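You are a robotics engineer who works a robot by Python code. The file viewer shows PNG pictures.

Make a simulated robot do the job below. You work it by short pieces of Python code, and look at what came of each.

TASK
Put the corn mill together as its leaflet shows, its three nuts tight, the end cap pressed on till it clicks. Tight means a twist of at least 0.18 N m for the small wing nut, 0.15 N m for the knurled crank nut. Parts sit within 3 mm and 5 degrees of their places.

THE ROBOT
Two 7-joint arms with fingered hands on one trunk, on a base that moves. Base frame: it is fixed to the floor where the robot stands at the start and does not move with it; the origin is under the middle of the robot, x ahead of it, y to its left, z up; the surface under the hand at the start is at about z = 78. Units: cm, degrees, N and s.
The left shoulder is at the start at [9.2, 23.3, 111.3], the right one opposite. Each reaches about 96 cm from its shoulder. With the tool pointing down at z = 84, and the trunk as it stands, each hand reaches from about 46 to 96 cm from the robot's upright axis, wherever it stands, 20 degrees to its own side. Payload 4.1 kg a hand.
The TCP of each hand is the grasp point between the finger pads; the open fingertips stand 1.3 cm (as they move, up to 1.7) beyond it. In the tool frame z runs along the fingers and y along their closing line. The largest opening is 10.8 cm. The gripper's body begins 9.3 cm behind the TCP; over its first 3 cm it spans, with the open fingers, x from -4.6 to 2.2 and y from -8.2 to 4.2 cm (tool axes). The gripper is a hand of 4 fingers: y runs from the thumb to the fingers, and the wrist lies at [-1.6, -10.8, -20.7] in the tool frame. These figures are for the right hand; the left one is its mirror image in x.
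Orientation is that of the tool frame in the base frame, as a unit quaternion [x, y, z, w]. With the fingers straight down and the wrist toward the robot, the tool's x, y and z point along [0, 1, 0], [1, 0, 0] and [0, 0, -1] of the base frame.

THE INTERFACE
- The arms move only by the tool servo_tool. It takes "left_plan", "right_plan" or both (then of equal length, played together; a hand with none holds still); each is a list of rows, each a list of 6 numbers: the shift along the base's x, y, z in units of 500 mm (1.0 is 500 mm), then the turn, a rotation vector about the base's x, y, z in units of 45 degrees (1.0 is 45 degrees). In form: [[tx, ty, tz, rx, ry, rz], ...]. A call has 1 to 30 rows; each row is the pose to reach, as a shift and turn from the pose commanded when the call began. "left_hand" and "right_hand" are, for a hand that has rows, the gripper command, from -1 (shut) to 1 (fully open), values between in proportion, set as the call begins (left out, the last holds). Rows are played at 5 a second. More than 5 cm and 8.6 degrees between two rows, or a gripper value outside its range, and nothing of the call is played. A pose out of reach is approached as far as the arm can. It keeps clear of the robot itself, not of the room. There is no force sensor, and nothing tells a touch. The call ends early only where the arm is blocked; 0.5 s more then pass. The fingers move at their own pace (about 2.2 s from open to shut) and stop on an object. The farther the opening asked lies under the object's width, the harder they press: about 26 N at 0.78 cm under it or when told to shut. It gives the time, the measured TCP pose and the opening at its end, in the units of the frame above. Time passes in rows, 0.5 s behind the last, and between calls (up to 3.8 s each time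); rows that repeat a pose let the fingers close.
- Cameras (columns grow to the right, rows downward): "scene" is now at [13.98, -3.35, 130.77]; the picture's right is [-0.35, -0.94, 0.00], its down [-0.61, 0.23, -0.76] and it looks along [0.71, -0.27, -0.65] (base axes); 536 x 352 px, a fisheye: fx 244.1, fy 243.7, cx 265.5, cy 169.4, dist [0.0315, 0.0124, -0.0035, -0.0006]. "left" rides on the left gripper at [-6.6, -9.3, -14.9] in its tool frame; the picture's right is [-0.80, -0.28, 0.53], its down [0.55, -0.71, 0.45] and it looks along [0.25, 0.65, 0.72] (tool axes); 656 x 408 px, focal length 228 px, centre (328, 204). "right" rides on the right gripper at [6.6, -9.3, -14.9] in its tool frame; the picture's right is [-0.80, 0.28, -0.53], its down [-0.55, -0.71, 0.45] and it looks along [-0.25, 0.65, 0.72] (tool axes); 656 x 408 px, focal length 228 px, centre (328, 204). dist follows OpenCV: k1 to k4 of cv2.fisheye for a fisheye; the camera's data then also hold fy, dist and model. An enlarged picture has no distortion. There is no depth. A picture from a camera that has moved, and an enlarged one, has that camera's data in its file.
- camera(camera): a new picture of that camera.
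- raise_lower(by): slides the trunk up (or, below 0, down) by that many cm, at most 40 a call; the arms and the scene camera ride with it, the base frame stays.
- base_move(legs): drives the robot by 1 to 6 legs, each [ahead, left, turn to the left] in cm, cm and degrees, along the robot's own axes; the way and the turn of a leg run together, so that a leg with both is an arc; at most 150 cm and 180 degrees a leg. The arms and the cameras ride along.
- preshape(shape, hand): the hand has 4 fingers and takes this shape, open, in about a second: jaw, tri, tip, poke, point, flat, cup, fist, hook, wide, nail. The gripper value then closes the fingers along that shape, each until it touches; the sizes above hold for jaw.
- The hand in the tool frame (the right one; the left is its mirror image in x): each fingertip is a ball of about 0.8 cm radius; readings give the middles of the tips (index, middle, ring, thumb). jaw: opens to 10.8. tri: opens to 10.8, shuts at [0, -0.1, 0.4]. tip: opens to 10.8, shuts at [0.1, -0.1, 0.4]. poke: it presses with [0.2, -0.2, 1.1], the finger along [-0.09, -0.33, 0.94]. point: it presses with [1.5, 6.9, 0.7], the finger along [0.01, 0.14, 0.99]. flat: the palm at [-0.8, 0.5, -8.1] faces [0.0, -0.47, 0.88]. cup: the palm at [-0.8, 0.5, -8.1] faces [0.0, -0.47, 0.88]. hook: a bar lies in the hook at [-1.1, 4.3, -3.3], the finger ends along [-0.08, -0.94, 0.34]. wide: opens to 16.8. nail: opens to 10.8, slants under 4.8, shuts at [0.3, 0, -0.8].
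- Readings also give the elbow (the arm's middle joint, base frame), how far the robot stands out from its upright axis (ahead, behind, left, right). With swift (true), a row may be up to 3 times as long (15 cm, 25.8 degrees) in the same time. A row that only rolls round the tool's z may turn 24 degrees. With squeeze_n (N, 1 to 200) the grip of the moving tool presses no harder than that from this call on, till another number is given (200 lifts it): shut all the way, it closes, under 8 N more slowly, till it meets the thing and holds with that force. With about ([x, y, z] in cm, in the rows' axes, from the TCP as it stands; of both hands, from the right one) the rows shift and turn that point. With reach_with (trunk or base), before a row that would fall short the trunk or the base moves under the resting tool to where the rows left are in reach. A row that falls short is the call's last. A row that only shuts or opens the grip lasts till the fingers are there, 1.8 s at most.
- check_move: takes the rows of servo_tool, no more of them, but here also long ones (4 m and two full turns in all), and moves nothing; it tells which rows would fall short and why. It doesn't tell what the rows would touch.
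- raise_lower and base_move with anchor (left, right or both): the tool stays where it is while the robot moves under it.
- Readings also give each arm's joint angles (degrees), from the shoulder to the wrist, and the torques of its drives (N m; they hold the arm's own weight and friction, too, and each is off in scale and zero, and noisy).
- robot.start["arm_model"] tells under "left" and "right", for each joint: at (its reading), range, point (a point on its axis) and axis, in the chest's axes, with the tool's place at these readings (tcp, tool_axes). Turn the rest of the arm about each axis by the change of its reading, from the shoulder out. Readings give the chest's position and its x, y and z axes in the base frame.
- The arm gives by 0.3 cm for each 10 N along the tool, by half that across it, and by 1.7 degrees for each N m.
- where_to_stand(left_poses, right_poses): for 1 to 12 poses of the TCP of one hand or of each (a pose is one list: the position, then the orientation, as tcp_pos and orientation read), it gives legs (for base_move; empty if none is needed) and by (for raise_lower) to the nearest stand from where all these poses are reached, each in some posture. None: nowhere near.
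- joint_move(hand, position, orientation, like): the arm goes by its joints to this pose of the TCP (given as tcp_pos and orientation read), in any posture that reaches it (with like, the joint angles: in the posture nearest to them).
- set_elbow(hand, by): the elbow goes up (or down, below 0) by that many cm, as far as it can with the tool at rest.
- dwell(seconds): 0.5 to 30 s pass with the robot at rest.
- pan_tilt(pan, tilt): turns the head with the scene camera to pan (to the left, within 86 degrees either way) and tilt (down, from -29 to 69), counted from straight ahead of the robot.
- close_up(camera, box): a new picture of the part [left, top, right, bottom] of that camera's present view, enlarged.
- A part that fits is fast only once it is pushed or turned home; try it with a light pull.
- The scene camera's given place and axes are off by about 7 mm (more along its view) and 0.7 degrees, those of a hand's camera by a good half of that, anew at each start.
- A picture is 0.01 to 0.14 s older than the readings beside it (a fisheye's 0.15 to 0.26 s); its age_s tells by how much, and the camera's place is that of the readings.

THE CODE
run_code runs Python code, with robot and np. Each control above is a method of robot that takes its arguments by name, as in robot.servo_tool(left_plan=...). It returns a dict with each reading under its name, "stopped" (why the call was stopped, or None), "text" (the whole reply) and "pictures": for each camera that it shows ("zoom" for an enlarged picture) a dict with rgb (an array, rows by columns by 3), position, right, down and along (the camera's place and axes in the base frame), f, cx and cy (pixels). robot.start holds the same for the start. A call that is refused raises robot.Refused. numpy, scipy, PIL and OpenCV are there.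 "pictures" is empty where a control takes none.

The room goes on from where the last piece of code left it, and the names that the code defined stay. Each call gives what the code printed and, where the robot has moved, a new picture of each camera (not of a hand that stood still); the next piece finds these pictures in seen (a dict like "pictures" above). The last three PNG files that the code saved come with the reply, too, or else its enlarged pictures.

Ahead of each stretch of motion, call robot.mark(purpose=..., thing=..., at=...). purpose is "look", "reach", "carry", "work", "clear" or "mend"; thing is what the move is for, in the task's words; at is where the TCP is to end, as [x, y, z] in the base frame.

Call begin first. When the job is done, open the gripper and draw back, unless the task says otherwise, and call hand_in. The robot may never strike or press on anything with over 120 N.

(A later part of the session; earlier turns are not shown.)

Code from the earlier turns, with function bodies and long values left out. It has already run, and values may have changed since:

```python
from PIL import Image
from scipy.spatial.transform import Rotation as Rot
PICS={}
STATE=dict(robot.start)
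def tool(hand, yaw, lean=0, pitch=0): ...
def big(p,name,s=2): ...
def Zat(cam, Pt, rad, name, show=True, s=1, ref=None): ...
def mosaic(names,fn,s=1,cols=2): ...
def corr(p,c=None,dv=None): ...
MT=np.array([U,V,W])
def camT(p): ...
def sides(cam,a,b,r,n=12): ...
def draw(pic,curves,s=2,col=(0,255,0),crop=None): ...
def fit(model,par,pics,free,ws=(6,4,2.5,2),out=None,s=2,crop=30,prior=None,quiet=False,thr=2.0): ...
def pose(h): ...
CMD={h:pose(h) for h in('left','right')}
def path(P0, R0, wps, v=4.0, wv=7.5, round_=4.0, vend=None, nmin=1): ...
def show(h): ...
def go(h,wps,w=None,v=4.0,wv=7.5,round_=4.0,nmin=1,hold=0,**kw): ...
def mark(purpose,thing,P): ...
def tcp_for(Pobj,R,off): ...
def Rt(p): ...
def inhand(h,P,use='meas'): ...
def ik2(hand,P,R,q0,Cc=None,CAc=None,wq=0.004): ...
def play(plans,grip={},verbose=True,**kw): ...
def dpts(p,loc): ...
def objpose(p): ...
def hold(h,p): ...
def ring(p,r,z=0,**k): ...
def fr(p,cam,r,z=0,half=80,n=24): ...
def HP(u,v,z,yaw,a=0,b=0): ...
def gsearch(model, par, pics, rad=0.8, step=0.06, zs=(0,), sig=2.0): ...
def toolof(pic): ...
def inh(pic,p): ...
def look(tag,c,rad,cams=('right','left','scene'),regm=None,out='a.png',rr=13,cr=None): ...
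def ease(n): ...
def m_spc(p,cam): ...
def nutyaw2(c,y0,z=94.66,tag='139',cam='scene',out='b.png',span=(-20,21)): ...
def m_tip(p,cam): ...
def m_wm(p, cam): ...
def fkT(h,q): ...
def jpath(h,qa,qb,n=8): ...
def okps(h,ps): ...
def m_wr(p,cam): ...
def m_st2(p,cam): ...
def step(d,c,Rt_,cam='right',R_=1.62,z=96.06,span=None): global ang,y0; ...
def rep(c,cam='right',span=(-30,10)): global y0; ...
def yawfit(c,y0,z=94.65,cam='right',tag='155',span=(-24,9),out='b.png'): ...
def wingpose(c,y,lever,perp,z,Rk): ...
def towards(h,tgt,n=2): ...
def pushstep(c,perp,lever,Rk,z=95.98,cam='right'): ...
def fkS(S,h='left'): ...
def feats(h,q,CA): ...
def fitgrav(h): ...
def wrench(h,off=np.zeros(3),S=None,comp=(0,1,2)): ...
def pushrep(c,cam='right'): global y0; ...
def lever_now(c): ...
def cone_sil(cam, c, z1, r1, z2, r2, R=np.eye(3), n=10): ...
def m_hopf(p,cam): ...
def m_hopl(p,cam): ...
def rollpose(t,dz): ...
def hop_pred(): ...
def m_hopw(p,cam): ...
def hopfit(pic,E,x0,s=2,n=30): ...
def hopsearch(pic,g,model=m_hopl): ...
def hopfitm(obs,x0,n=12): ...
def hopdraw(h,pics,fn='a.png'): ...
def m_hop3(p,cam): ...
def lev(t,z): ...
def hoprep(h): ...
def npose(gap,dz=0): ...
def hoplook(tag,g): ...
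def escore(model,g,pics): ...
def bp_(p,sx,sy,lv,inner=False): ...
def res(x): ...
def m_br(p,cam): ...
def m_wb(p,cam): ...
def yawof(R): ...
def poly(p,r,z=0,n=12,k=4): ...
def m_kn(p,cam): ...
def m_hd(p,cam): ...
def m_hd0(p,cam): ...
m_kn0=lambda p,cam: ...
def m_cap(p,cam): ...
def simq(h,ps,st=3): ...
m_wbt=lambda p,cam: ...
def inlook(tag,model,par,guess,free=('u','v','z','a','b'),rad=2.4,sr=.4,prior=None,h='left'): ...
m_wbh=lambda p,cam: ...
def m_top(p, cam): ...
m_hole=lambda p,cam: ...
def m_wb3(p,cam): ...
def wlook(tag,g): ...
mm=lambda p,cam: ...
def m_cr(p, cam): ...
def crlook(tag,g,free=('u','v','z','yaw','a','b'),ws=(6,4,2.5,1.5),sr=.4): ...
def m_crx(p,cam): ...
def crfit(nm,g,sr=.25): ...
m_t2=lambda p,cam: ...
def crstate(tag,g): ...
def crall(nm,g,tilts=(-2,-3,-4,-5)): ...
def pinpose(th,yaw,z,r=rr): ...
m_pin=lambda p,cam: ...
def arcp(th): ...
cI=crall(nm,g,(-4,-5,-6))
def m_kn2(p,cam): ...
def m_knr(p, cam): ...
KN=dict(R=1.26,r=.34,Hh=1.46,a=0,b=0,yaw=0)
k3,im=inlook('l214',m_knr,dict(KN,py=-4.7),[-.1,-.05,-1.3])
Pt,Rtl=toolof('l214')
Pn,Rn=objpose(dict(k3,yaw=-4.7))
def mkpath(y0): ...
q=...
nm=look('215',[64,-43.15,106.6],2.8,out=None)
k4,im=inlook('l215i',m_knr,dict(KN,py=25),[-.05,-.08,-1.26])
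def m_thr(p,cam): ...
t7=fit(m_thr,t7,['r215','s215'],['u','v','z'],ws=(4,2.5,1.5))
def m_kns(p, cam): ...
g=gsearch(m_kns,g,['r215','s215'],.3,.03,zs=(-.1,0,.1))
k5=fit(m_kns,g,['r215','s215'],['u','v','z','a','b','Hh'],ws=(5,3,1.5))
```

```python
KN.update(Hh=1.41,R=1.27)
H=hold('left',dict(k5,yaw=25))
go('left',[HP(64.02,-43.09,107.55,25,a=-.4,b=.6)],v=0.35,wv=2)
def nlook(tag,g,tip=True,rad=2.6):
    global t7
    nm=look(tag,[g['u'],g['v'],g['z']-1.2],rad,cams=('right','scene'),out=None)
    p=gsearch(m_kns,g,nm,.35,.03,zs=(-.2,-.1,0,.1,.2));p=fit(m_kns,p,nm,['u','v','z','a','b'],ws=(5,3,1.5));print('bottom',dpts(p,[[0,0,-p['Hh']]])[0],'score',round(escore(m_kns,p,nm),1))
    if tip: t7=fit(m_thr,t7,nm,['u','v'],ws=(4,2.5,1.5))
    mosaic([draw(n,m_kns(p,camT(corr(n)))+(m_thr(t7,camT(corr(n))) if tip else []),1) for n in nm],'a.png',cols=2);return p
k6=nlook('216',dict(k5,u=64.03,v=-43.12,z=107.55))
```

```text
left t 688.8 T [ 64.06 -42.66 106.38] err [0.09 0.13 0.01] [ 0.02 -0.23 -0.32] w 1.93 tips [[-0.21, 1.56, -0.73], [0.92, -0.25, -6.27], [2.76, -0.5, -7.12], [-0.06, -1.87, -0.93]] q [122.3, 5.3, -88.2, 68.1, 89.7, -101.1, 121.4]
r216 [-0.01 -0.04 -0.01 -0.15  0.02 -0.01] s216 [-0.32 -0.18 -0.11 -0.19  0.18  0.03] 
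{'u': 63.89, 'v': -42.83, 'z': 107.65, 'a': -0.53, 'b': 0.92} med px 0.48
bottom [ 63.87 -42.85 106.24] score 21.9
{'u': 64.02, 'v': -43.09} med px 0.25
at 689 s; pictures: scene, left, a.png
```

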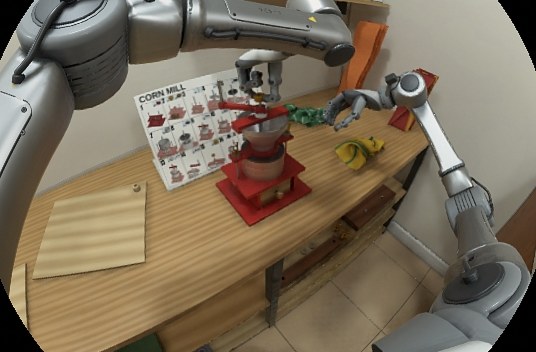

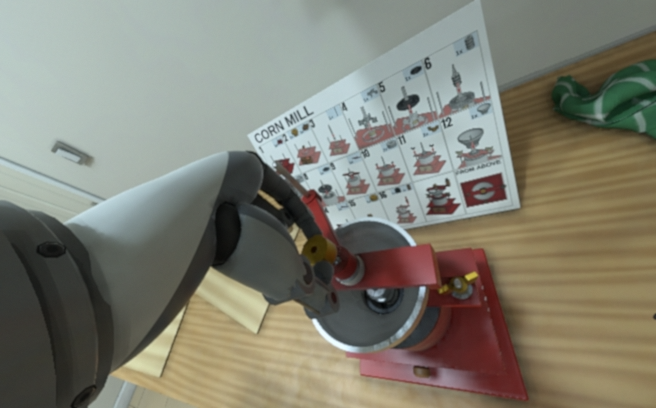

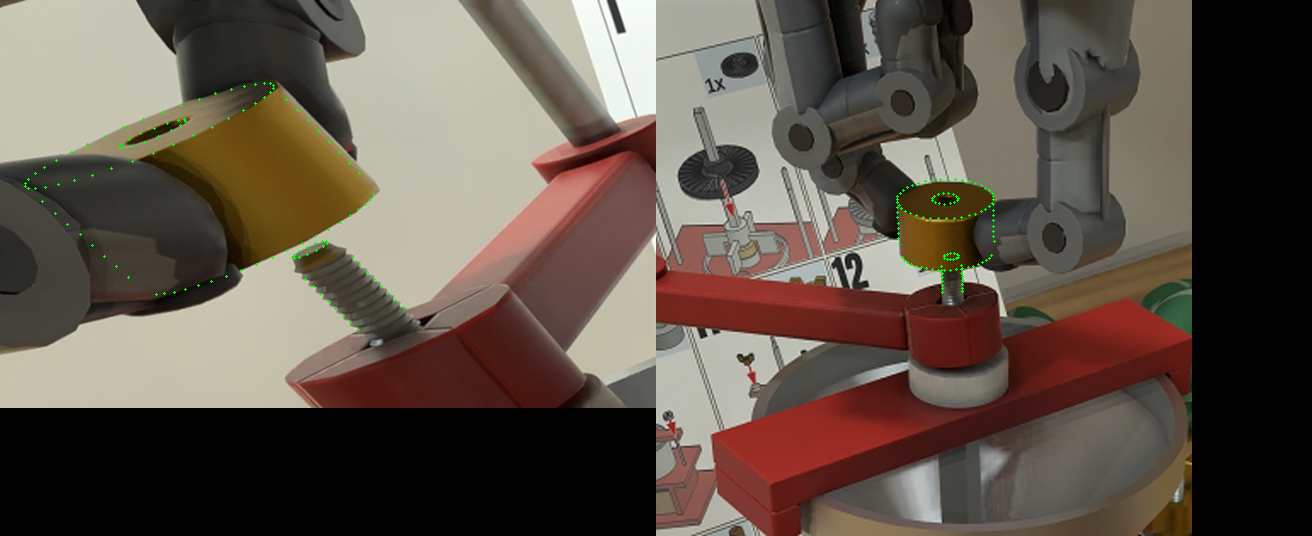

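```python
P0,R0=CMD['left']
play({'left':[(P0+np.array([.08,-.12,-.12])*t,R0) for t in (.4,.8,1)]})
k6=nlook('217',dict(k6,u=63.98,v=-43.03,z=107.5))
```

```text
left t 689.9 T [ 64.06 -42.95 106.31] err [ 0.01 -0.05  0.06] [ 0.02 -0.23 -0.32] w 1.88 tips [[-0.21, 1.56, -0.73], [0.92, -0.25, -6.27], [2.76, -0.5, -7.12], [-0.06, -1.87, -0.93]] q [122.1, 5.0, -88.3, 67.5, 89.5, -101.0, 121.2]
r217 [-0.01 -0.01 -0.01 -0.    0.14 -0.06] s217 [-0.32 -0.15 -0.13 -0.16  0.16  0.01] 
{'u': 64.01, 'v': -42.99, 'z': 107.44, 'a': -0.23, 'b': 0.27} med px 0.27
bottom [ 64.   -43.   106.03] score 23.8
{'u': 64.03, 'v': -43.1} med px 0.58
at 690 s; pictures: scene, a.png
```

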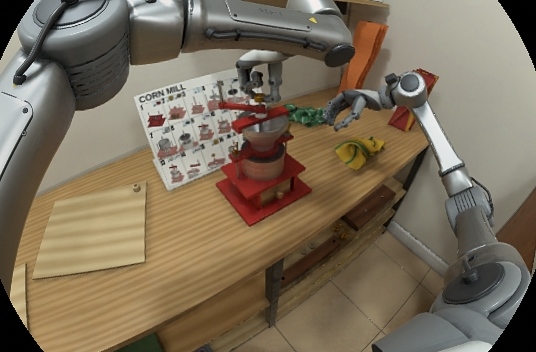

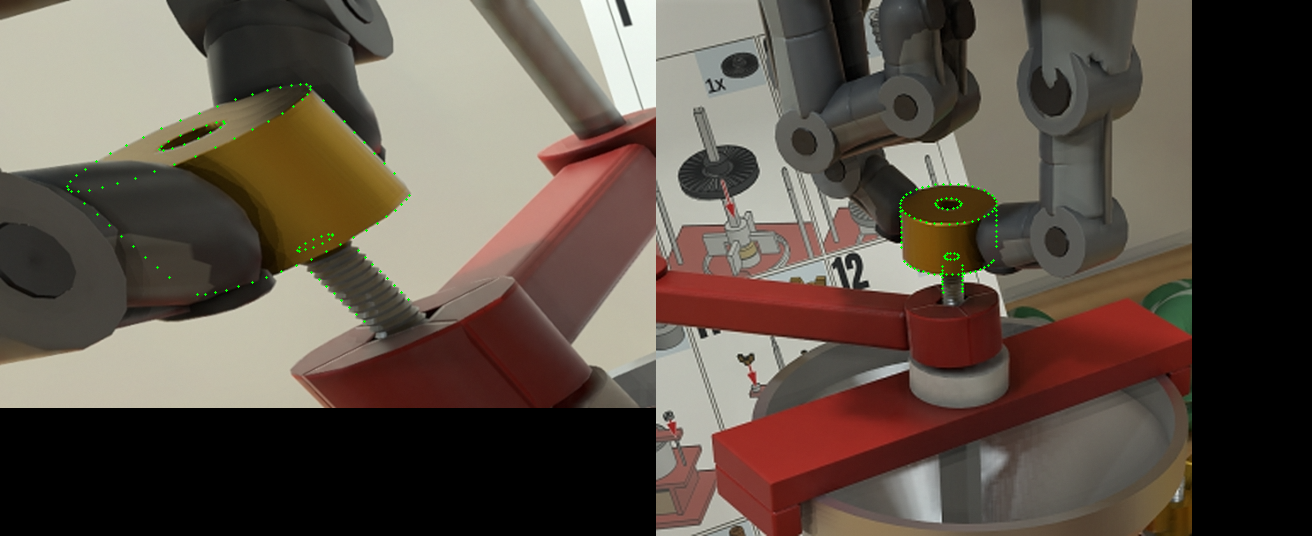

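```python
P0,R0=CMD['left']
play({'left':[(P0+np.array(d),R0) for d in ([.01,-.07,-.05],[.01,-.09,-.2],[0,-.1,-.4],[0,-.1,-.6],[-.01,-.11,-.8],[-.01,-.11,-.9])]})
print(wrench('left')[0])
k7=nlook('218',dict(k6,u=64.02,v=-43.1,z=106.6),tip=False)
Zat('left',[64,-43.1,106.2],2.2,'l218',False);big(PICS['l218'],'b.png',1)
```

```text
left t 691.6 T [ 64.1  -42.87 105.48] err [0.06 0.15 0.13] [ 0.02 -0.23 -0.32] w 1.98 tips [[-0.21, 1.56, -0.73], [0.92, -0.25, -6.27], [2.76, -0.5, -7.12], [-0.06, -1.87, -0.93]] q [121.4, 4.8, -88.5, 68.1, 89.1, -100.6, 122.0]
[ 0.33  0.39 -0.51]
r218 [ 0.   -0.01 -0.03 -0.05  0.05 -0.08] s218 [-0.34 -0.17 -0.13 -0.18  0.19  0.03] 
{'u': 63.94, 'v': -43.08, 'z': 106.55, 'a': -0.33, 'b': 1.35} med px 0.28
bottom [ 63.91 -43.09 105.14] score 23.1
at 692 s; pictures: scene, left, a.png, b.png
```

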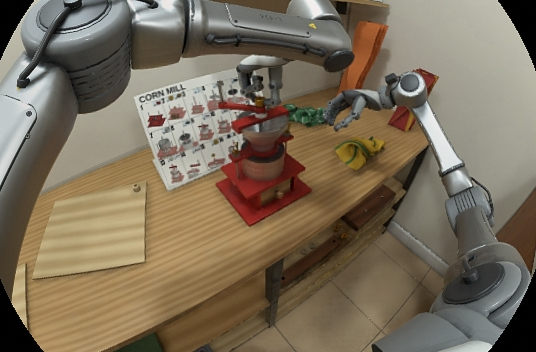

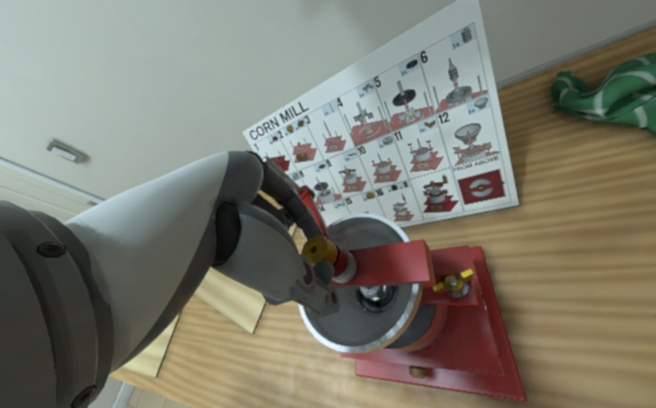

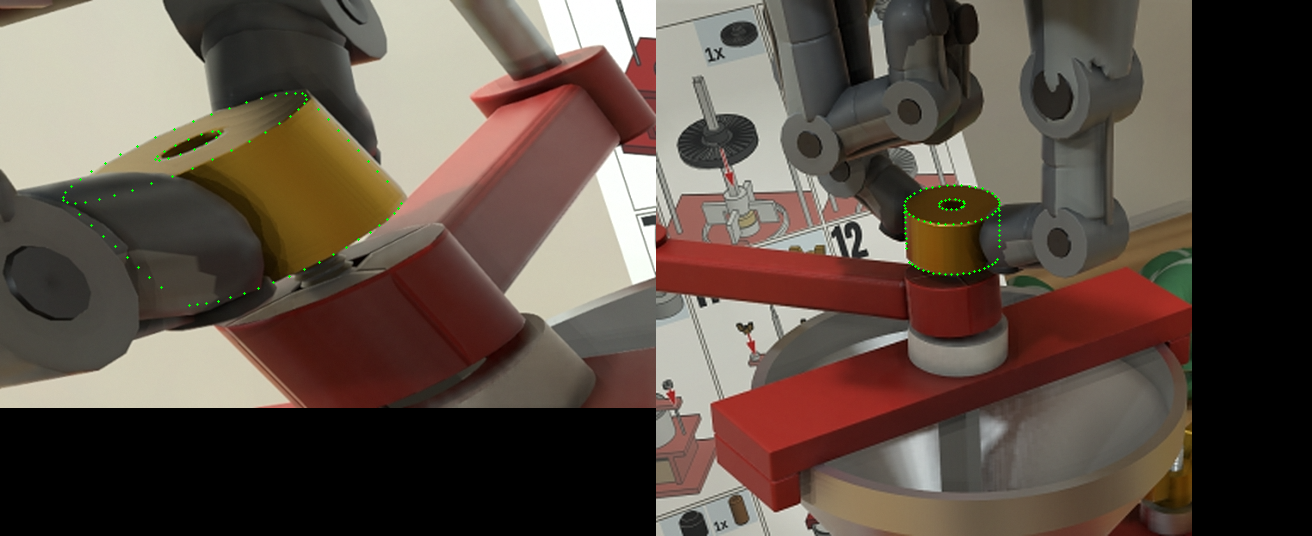

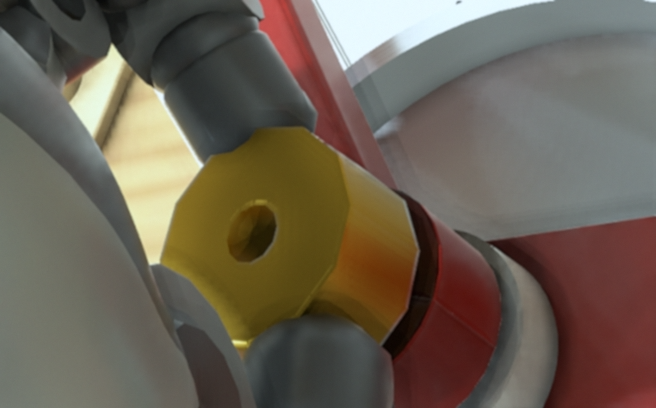

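```python
H=hold('left',dict(k7,yaw=25))
mark('work','knurled crank nut',CMD['left'][0]-[0,0,.5])
ps=[HP(63.94-.12*t,-43.08-.12*t,106.55-.17*min(1,2*t),25-50*t,a=-.33*(1-t),b=1.35*(1-t*.6)) for t in ease(7)]
play({'left':ps},{'left':0},squeeze_n=9)
print(wrench('left')[0])
def crscan(tag,ys,c=None,rad=10,tilts=(-2,-4,-5.5),cams=('right','scene'),hub=None):
    nm=look(tag,[66,-44,105] if c is None else c,rad,cams=cams,out=None);best=[]
    hub=(cI['u'],cI['v'],104.63) if hub is None else hub
    for y in ys:
        for t in tilts:
            yy=np.radians(y);e=Rot.from_rotvec(np.radians(t)*np.array([np.sin(yy),-np.cos(yy),0])).as_euler('xyz',degrees=True)
            g=dict(cI,u=hub[0],v=hub[1],z=hub[2],yaw=y,a=e[0],b=e[1],use='abp');g['ref']=dict(g);best.append((escore(m_cr,g,nm),t,g))
    s,t,g=max(best,key=lambda t:t[0]);g=gsearch(m_cr,g,nm,.4,.05);p=crall(nm,g,(t-1,t,t+1));return nm,p
k8=nlook('219',dict(k7,u=63.85,v=-43.2,z=106.45),tip=False);im0=Image.open('a.png').copy()
nm,cJ=crscan('219c',range(-30,40,2),hub=(k8['u'],k8['v'],104.63))
mosaic([draw(n,m_cr(cJ,camT(corr(n))),1) for n in nm],'b.png',cols=2)
```

```text
left t 693.5 T [ 63.92 -43.15 105.11] err [-0.02  0.09 -0.06] [ 0.23  0.04 -0.1 ] w 1.98 tips [[-0.28, 1.61, -0.83], [0.92, -0.25, -6.27], [2.76, -0.5, -7.12], [-0.06, -1.87, -0.93]] q [115.3, 21.3, -86.4, 92.9, 73.4, -73.1, 91.6]
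[ 0.14  0.17 -0.03]
r219 [-0.   -0.04 -0.02 -0.13  0.11 -0.09] s219 [-0.2  -0.03 -0.02 -0.16  0.04 -0.01] 
{'u': 63.71, 'v': -43.25, 'z': 106.42, 'a': -0.81, 'b': 1.0} med px 0.23
bottom [ 63.68 -43.27 105.01] score 18.4
r219c [-0.   -0.03 -0.03 -0.11  0.11 -0.07] s219c [-0.24 -0.02 -0.03 -0.16  0.08 -0.01] 
{'u': 63.63, 'v': -43.22, 'z': 104.69, 'yaw': 30.21} pitch -4.9 roll -1.4 score 24.6 pin top [ 73.03 -37.55 109.88]
at 694 s; pictures: scene, left, a.png, b.png
```

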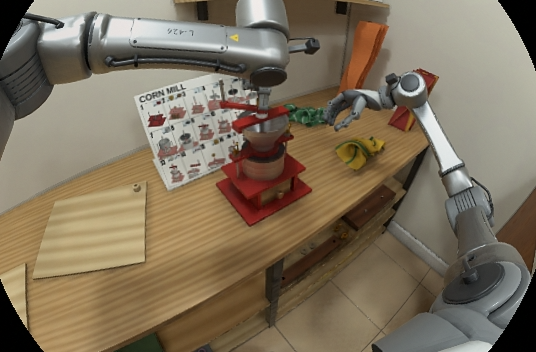

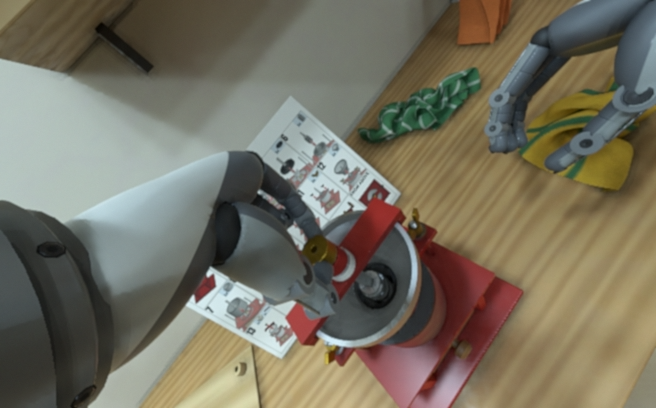

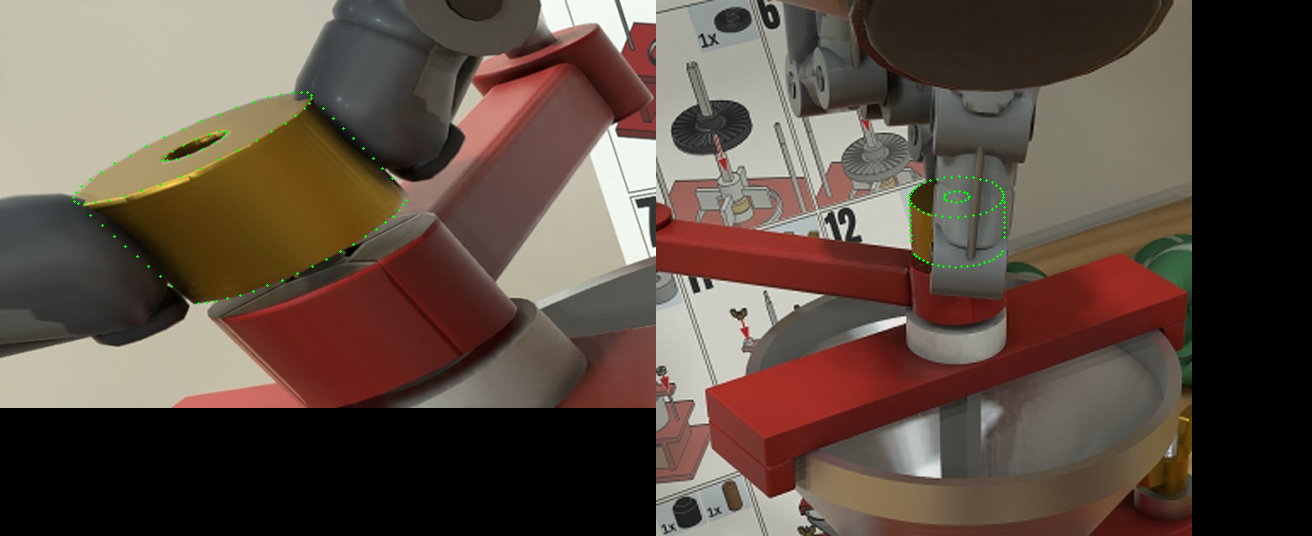

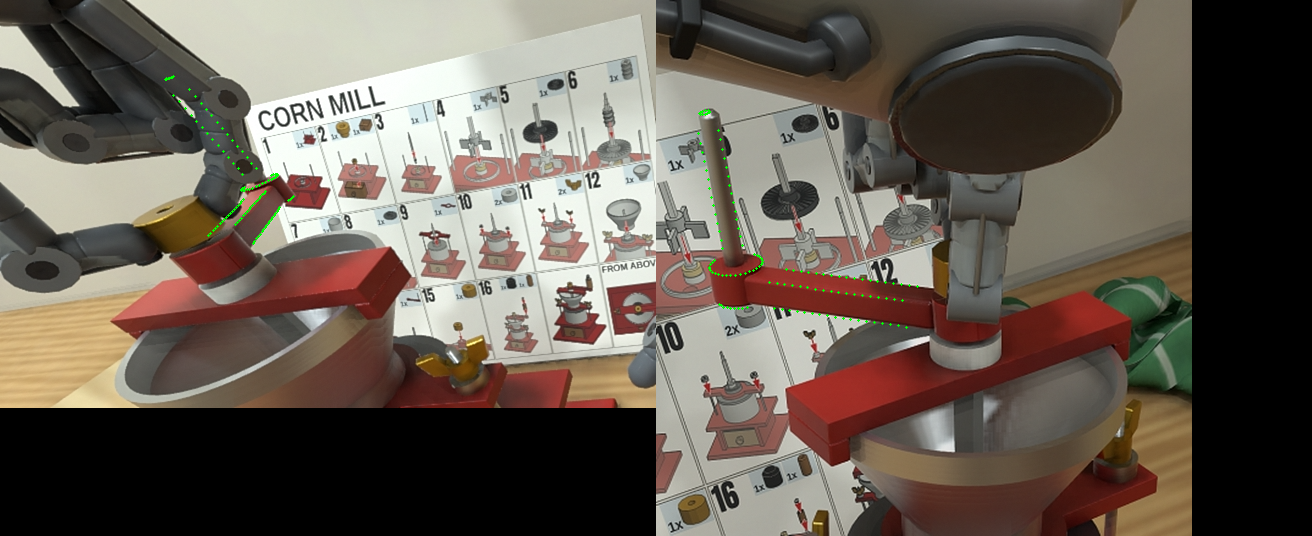

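```python
ps=[HP(63.82-.05*t,-43.2-.03*t,106.38-.15*t,-25-100*t,a=0,b=.54*(1-t)) for t in ease(10)]
play({'left':ps})
print(wrench('left')[0])
k9=nlook('220',dict(k8,u=63.75,v=-43.25,z=106.33),tip=False)
nm,cJ=crscan('220c',range(-60,40,2),hub=(k9['u'],k9['v'],104.63))
Zat('left',[63.75,-43.25,106.2],2.2,'l220',False)
mosaic([draw(n,m_cr(cJ,camT(corr(n))),1) for n in nm]+['l220'],'b.png',cols=2)
```

```text
left t 696.0 T [ 63.79 -43.23 105.02] err [ 0.09  0.13 -0.  ] [-0.27 -0.19 -0.08] w 1.95 tips [[-0.28, 1.61, -0.83], [0.92, -0.25, -6.27], [2.76, -0.5, -7.12], [-0.06, -1.87, -0.93]] q [100.8, 15.0, -57.2, 58.0, 119.1, -77.9, -44.6]
[-0.22  0.09 -2.83]
r220 [-0.01 -0.01  0.01 -0.13  0.02 -0.01] s220 [-0.26 -0.13 -0.14 -0.05  0.1  -0.  ] 
{'u': 63.71, 'v': -43.06, 'z': 106.36, 'a': -0.65, 'b': 0.21} med px 0.36
bottom [ 63.7  -43.08 104.95] score 21.7
r220c [-0.01 -0.01  0.01 -0.13  0.02 -0.  ] s220c [-0.27 -0.15 -0.14 -0.06  0.1   0.  ] 
{'u': 63.72, 'v': -43.02, 'z': 104.7, 'yaw': 28.74} pitch -5.4 roll 0.8 score 24.4 pin top [ 73.42 -37.77 109.78]
at 696 s; pictures: scene, left, a.png, b.png
```

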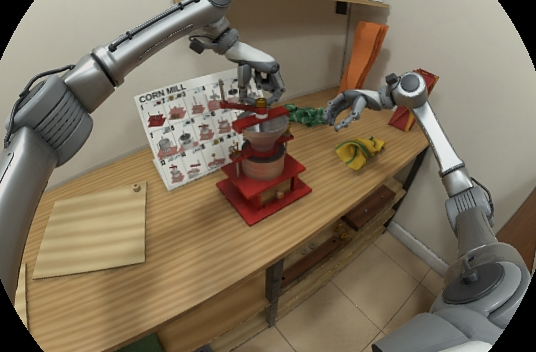

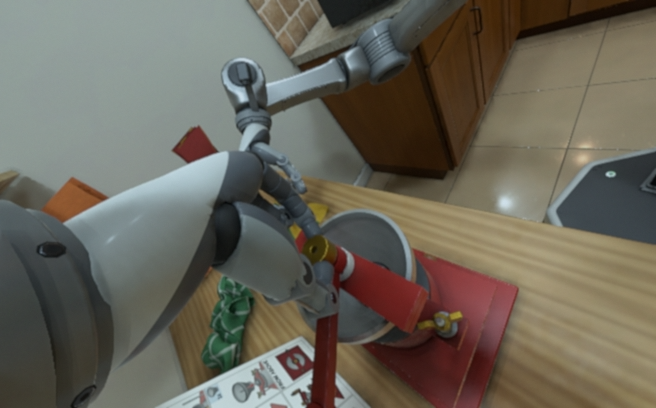

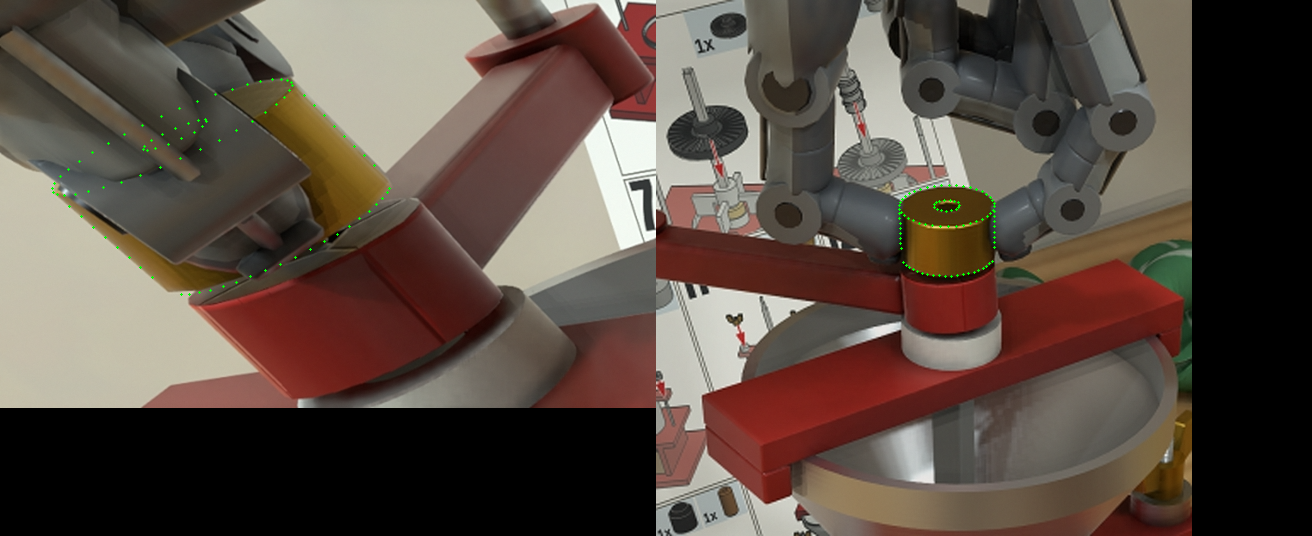

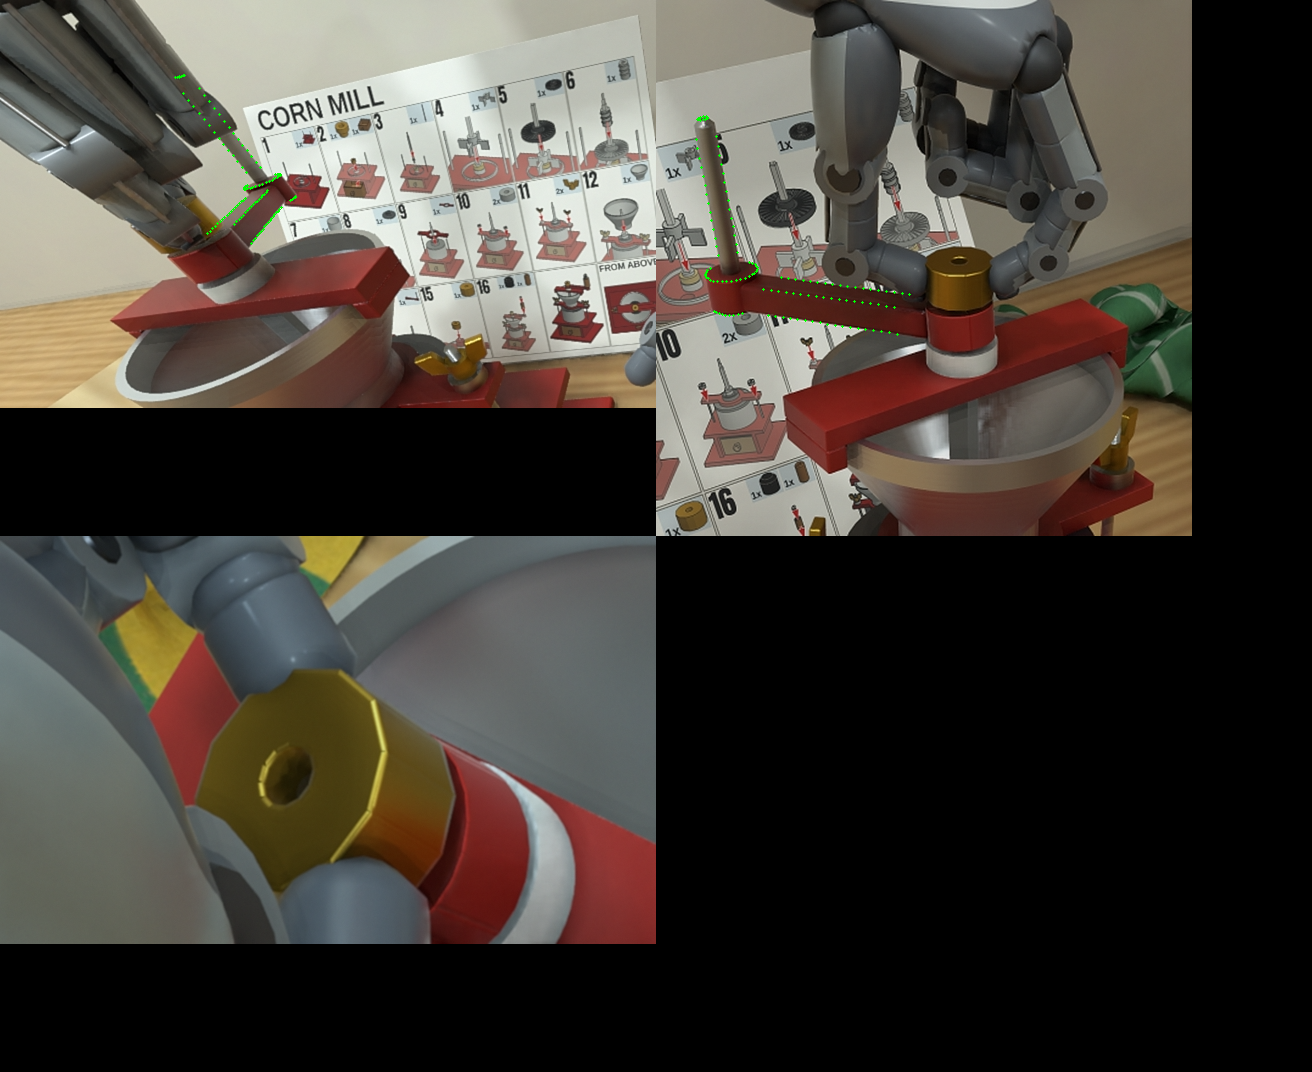

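```python
NOFF=np.array([-.1,-.08,-1.28])
def NP(c,yaw,off=None): R=tool('left',yaw,0,3);return tcp_for(c,R,NOFF if off is None else off),R
def blend(h,f,n,lead=0):
    # f(t)->pose; starts from the present command without a jump
    P0,R0=CMD[h];Pa,Ra=f(0);dR=Rot.from_matrix(R0@Ra.T).as_rotvec();out=[CMD[h]]*lead
    for t in ease(n):
        P,R=f(t);k=max(0,1-2*t);out.append((P+(P0-Pa)*k,Rot.from_rotvec(dR*k).as_matrix()@R))
    return out
def back(c,y0=-125,y1=25,n=11,w=3.9):
    play({'left':blend('left',lambda t:NP(c,y0+(y1-y0)*t),n,2)},{'left':w},verbose=False)
def nfind(tag,g):
    nm=look(tag,[g['u'],g['v'],g['z']-1.2],2.6,cams=('right','scene'),out=None);g=dict(g,a=0,b=0)
    p=gsearch(m_kns,g,nm,.45,.03,zs=(-.1,0,.1));p=fit(m_kns,p,nm,['u','v','z','a','b'],ws=(5,3,1.5),prior={'a':(0,1),'b':(0,1)})
    return p,[draw(n,m_kns(p,camT(corr(n))),1) for n in nm]
back([63.8,-43.15,106.36]);show('left')
kk,ims=nfind('221',dict(k9,u=63.85,v=-43.1));print(escore(m_kns,kk,['r221','s221']))
mosaic(ims,'a.png',cols=2)
```

```text
left t 700.1 T [ 64.   -42.9  105.11] err [0.11 0.1  0.02] [-0.12  0.04 -0.02] w 3.98 tips [[-0.09, 2.67, -0.83], [0.96, -0.39, -5.16], [2.72, -0.78, -6.04], [0.08, -2.82, -0.92]] q [124.0, 4.7, -92.6, 68.7, 93.2, -97.5, 123.1]
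r221 [ 0.   -0.01 -0.01 -0.06  0.07 -0.03] s221 [-0.26 -0.1  -0.13 -0.12  0.12  0.02] 
{'u': 63.9, 'v': -43.1, 'z': 106.37, 'a': -0.92, 'b': 1.25} med px 0.37
27.419488370492495
at 700 s; pictures: scene, left, a.png
```

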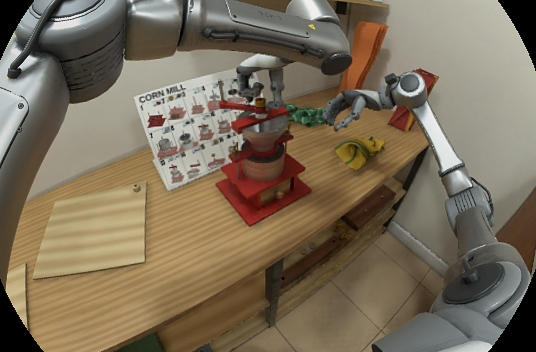

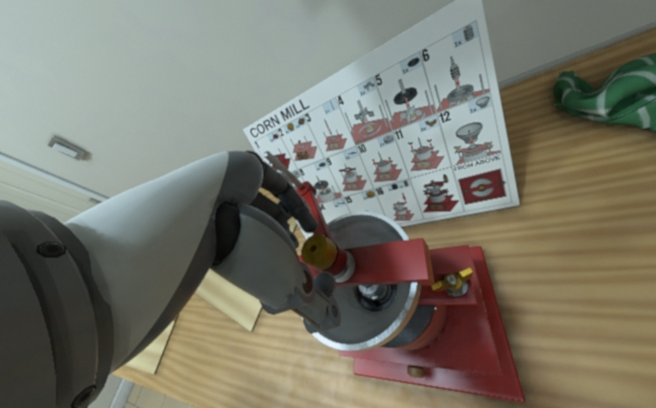

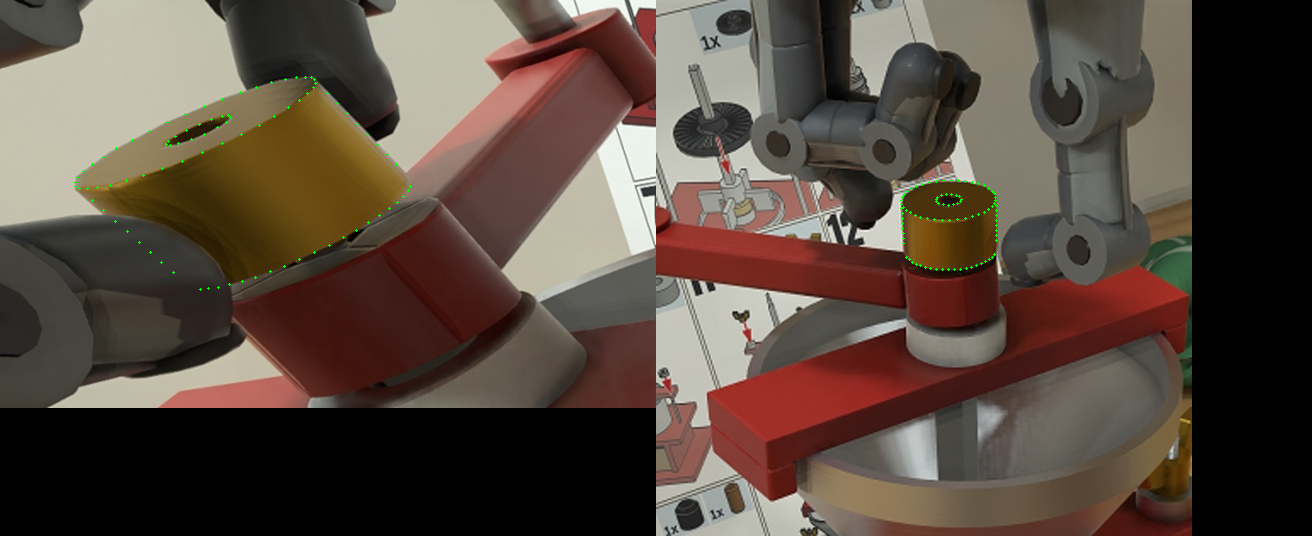

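```python
TURN=[150]
def crq(tag,g,span=(-160,6),step=2):
    # crank heading from the side cameras
    nm=look(tag,[66,-46,105],11,cams=('right','scene'),out=None);best=[]
    for y in np.arange(g['yaw']+span[0],g['yaw']+span[1],step):
        for t in (-1.5,-3.5,-5.5):
            yy=np.radians(y);e=Rot.from_rotvec(np.radians(t)*np.array([np.sin(yy),-np.cos(yy),0])).as_euler('xyz',degrees=True)
            q=dict(g,yaw=y,a=e[0],b=e[1],use='abp');q['ref']=dict(q);best.append((escore(m_cr,q,nm),t,q))
    best.sort(key=lambda t:-t[0]);res=[]
    for s,t,q in best[:4]:
        q=gsearch(m_cr,q,nm,.35,.05);q['ref']=dict(q);q=fit(m_cr,q,nm,['u','v','z','yaw','a','b'],ws=(6,4,2.5,1.5),quiet=True,prior={'z':(104.65,.1)});res.append((escore(m_cr,q,nm),q))
    s,p=max(res,key=lambda t:t[0]);R_=Rt(p)
    print('crank',{k:round(p[k],2) for k in ('u','v','z','yaw')},'pitch %.1f roll %.1f score %.1f'%(np.degrees(np.arcsin(R_[2,0])),np.degrees(np.arcsin(R_[2,1])),s))
    return p,[draw(n,m_cr(p,camT(corr(n))),1) for n in nm]
def stroke(c,y0=25,y1=-125,n=12,sq=10,c1=None,close=4):
    c=np.array(c,float);c1=c-[0,0,.1*(y0-y1)/360] if c1 is None else np.array(c1,float)
    play({'left':blend('left',lambda t:NP(c+(c1-c)*t,y0+(y1-y0)*t),n,close)},{'left':0},squeeze_n=sq,verbose=False)
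    TURN.append(y0-y1);print('w',STATE['left_width'],'F',wrench('left')[0],'turned',sum(TURN))
cN=np.array([63.8,-43.17,106.35])
stroke(cN)
Zat('left',cN-[0,0,.3],2.2,'l222',False)
cJ,ims=crq('222c',cJ,span=(-60,6))
mosaic(ims+['l222','l220'],'a.png',cols=2)
```

```text
w 2.02 F [-0.09  0.69  0.84] turned 300
r222c [ 0.    0.    0.   -0.03  0.08 -0.04] s222c [-0.21 -0.01 -0.05 -0.02  0.06  0.02] 
crank {'u': 63.68, 'v': -43.1, 'z': 104.71, 'yaw': 27.82} pitch -5.3 roll 1.0 score 25.2
at 705 s; pictures: scene, left, a.png
```

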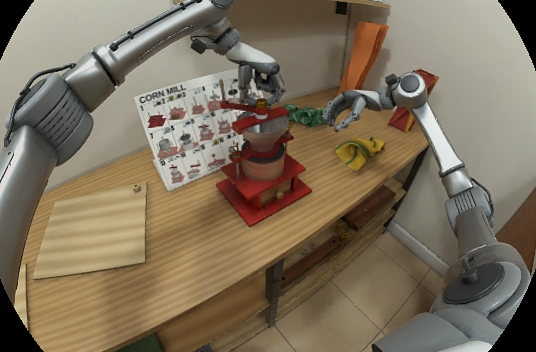

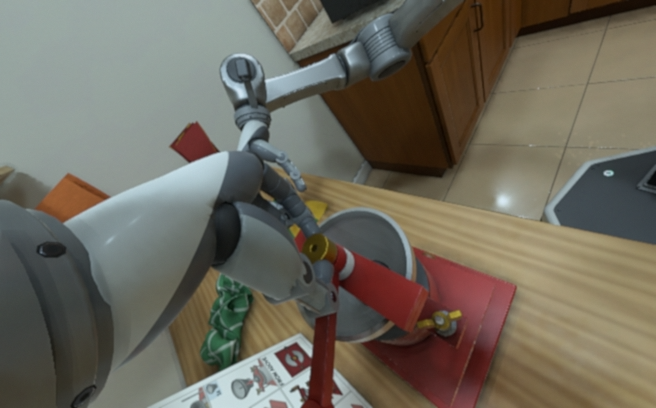

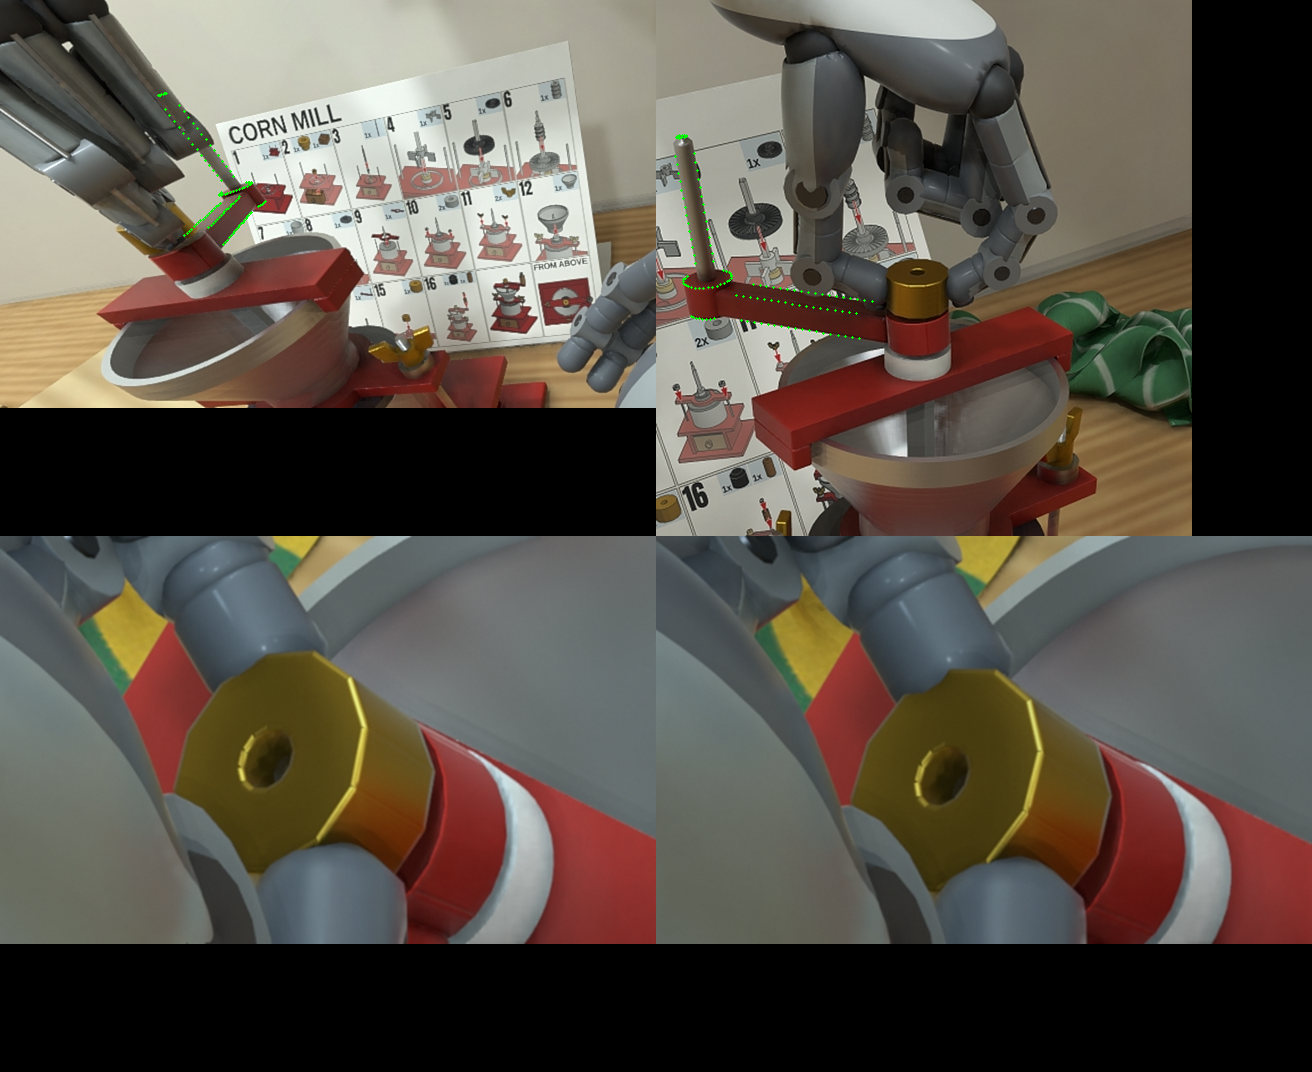

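```python
def cycle(tag,**kw):
    global kk,cJ,cN
    back(np.r_[cN[:2],cN[2]-.04])
    kk,i1=nfind(tag,dict(kk,z=kk['z']-.04))
    e=np.array([kk['u'],kk['v']])-cN[:2]-[.1,.1]
    assert np.hypot(*e)<.3,e
    cN=np.array([cN[0],cN[1],kk['z']-.02])
    stroke(cN,**kw)
    y0=cJ['yaw'];cJ,i2=crq(tag+'c',cJ,span=(-156,6))
    mosaic(i1+i2,'a.png',cols=2);return y0-cJ['yaw']
for tag in ('223','224'):
    d=cycle(tag)
    if d>12: break
```

```text
r223 [ 0.   -0.01 -0.02 -0.06  0.09 -0.01] s223 [-0.3  -0.08 -0.1  -0.1   0.14  0.02] 
{'u': 63.91, 'v': -43.09, 'z': 106.34, 'a': -0.94, 'b': 1.16} med px 0.29
w 2.03 F [ 0.05  1.16 -0.95] turned 450
r223c [ 0.02 -0.   -0.   -0.02  0.07 -0.04] s223c [-0.32 -0.05 -0.04 -0.06  0.16  0.  ] 
crank {'u': 63.46, 'v': -42.91, 'z': 104.72, 'yaw': 22.39} pitch -4.9 roll -0.6 score 26.2
r224 [ 0.   -0.03  0.03 -0.08  0.14 -0.04] s224 [-0.13 -0.18 -0.28 -0.09  0.04  0.03] 
{'u': 63.64, 'v': -43.32, 'z': 106.31, 'a': -0.5, 'b': 0.48} med px 0.28
Traceback (most recent call last):
  File "code382", line 12, in <module>
    d=cycle(tag)
  File "code382", line 6, in cycle
    assert np.hypot(*e)<.3,e
           ^^^^^^^^^^^^^^^
AssertionError: [-0.26 -0.25]
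at 717 s; pictures: scene, left, a.png
```

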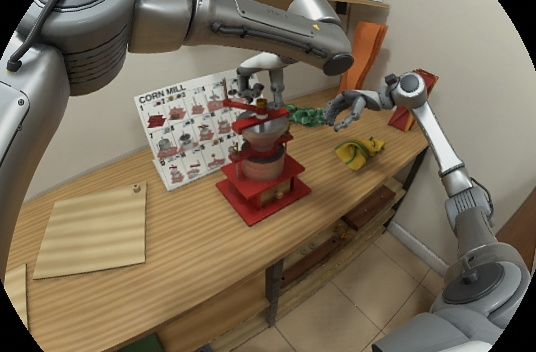

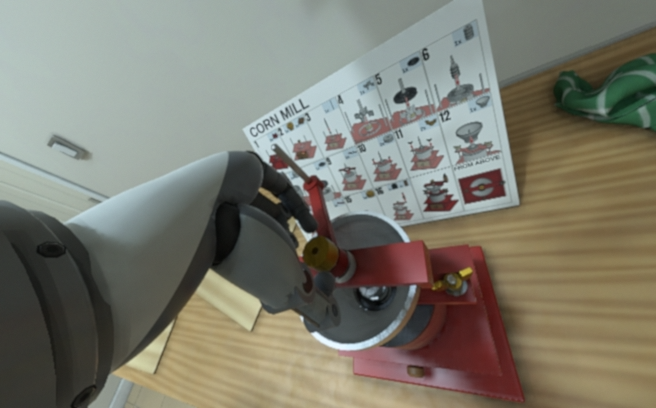

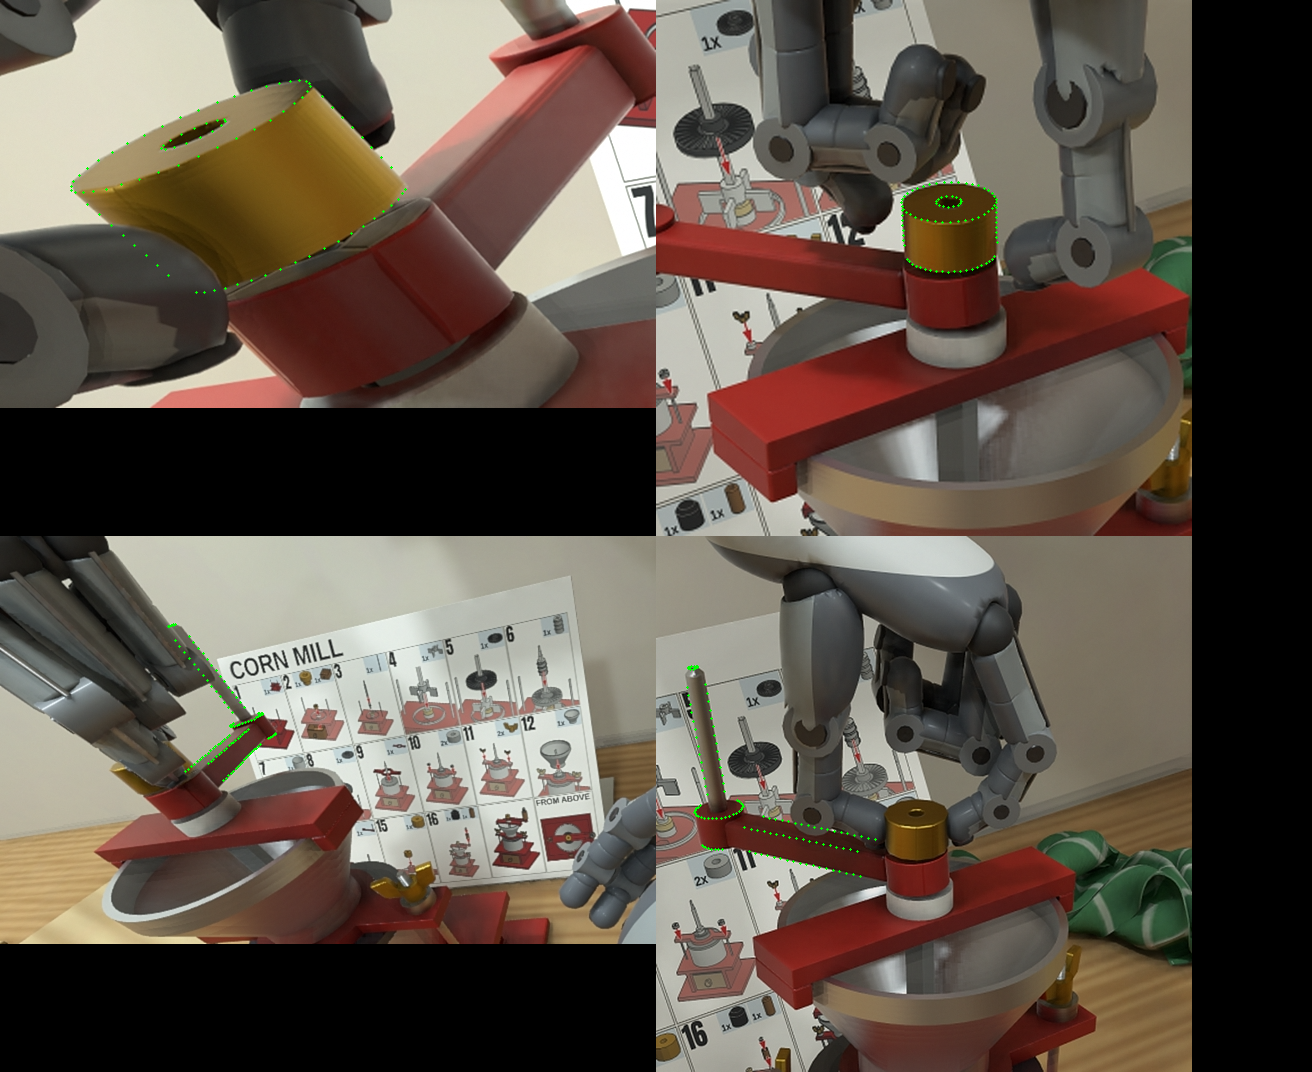

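```python
def ninh(tag,z):
    Pm,Rm=pose('left');c=Pm+MT@(Rm@NOFF);c[2]=z;Zat('left',c-[0,0,.4],2.3,tag,False)
    y=yawof(Rm);g=dict(KN,u=c[0],v=c[1],z=z,py=y);g['ref']=dict(g);g=gsearch(m_knr,g,[tag],.5,.03);g=fit(m_knr,g,[tag],['u','v'],ws=(5,3,2),quiet=True)
    Pt,Rtl=toolof(tag);ih=inh(tag,g);return ih,escore(m_knr,g,[tag]),draw(tag,m_knr(g,camT(corr(tag))),1)
ih,s,im=ninh('l225',106.31);print(ih,s)
CEN=np.array([63.55,-43.45])
def stroke2(ih,z,y0=25,y1=-125,n=12,sq=10,cen=None):
    cen=CEN if cen is None else cen
    Pc,Rc=CMD['left'];d=MT@(Rc@(ih-NOFF));d[2]=0;c0=Pc+MT@(Rc@NOFF)+d;c0[2]=z
    pre=[(Pc+(NP(c0,y0)[0]-Pc)*t,Rc) for t in(.6,1,1,1)]
    def f(t): k=min(1,t*2.5);return NP(np.r_[c0[:2]*(1-k)+cen*k,z-.1*t*(y0-y1)/360],y0+(y1-y0)*t)
    play({'left':pre+[f(t) for t in ease(n)]},{'left':0},squeeze_n=sq,verbose=False)
    TURN.append(y0-y1);print('shift',d[:2],'w',STATE['left_width'],'F',wrench('left')[0],'turned',sum(TURN))
stroke2(ih,106.29)
y0=cJ['yaw'];cJ,i2=crq('225c',dict(cJ,u=63.6,v=-43.3),span=(-156,6))
ih2,s,im2=ninh('l225b',106.26);print(ih2,s)
mosaic([im,im2]+i2,'a.png',cols=2)
```

```text
[-0.27 -0.39 -1.41] 22.91862068192992
shift [-0.21 -0.29] w 2.01 F [-0.21  0.34  0.06] turned 600
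r225c [ 0.    0.    0.05 -0.01  0.12 -0.03] s225c [-0.17 -0.01 -0.06 -0.    0.02  0.03] 
crank {'u': 63.59, 'v': -43.43, 'z': 104.71, 'yaw': 21.58} pitch -4.6 roll 0.6 score 26.3
[-0.08 -0.04 -1.28] 23.214514006792104
at 721 s; pictures: scene, left, a.png
```

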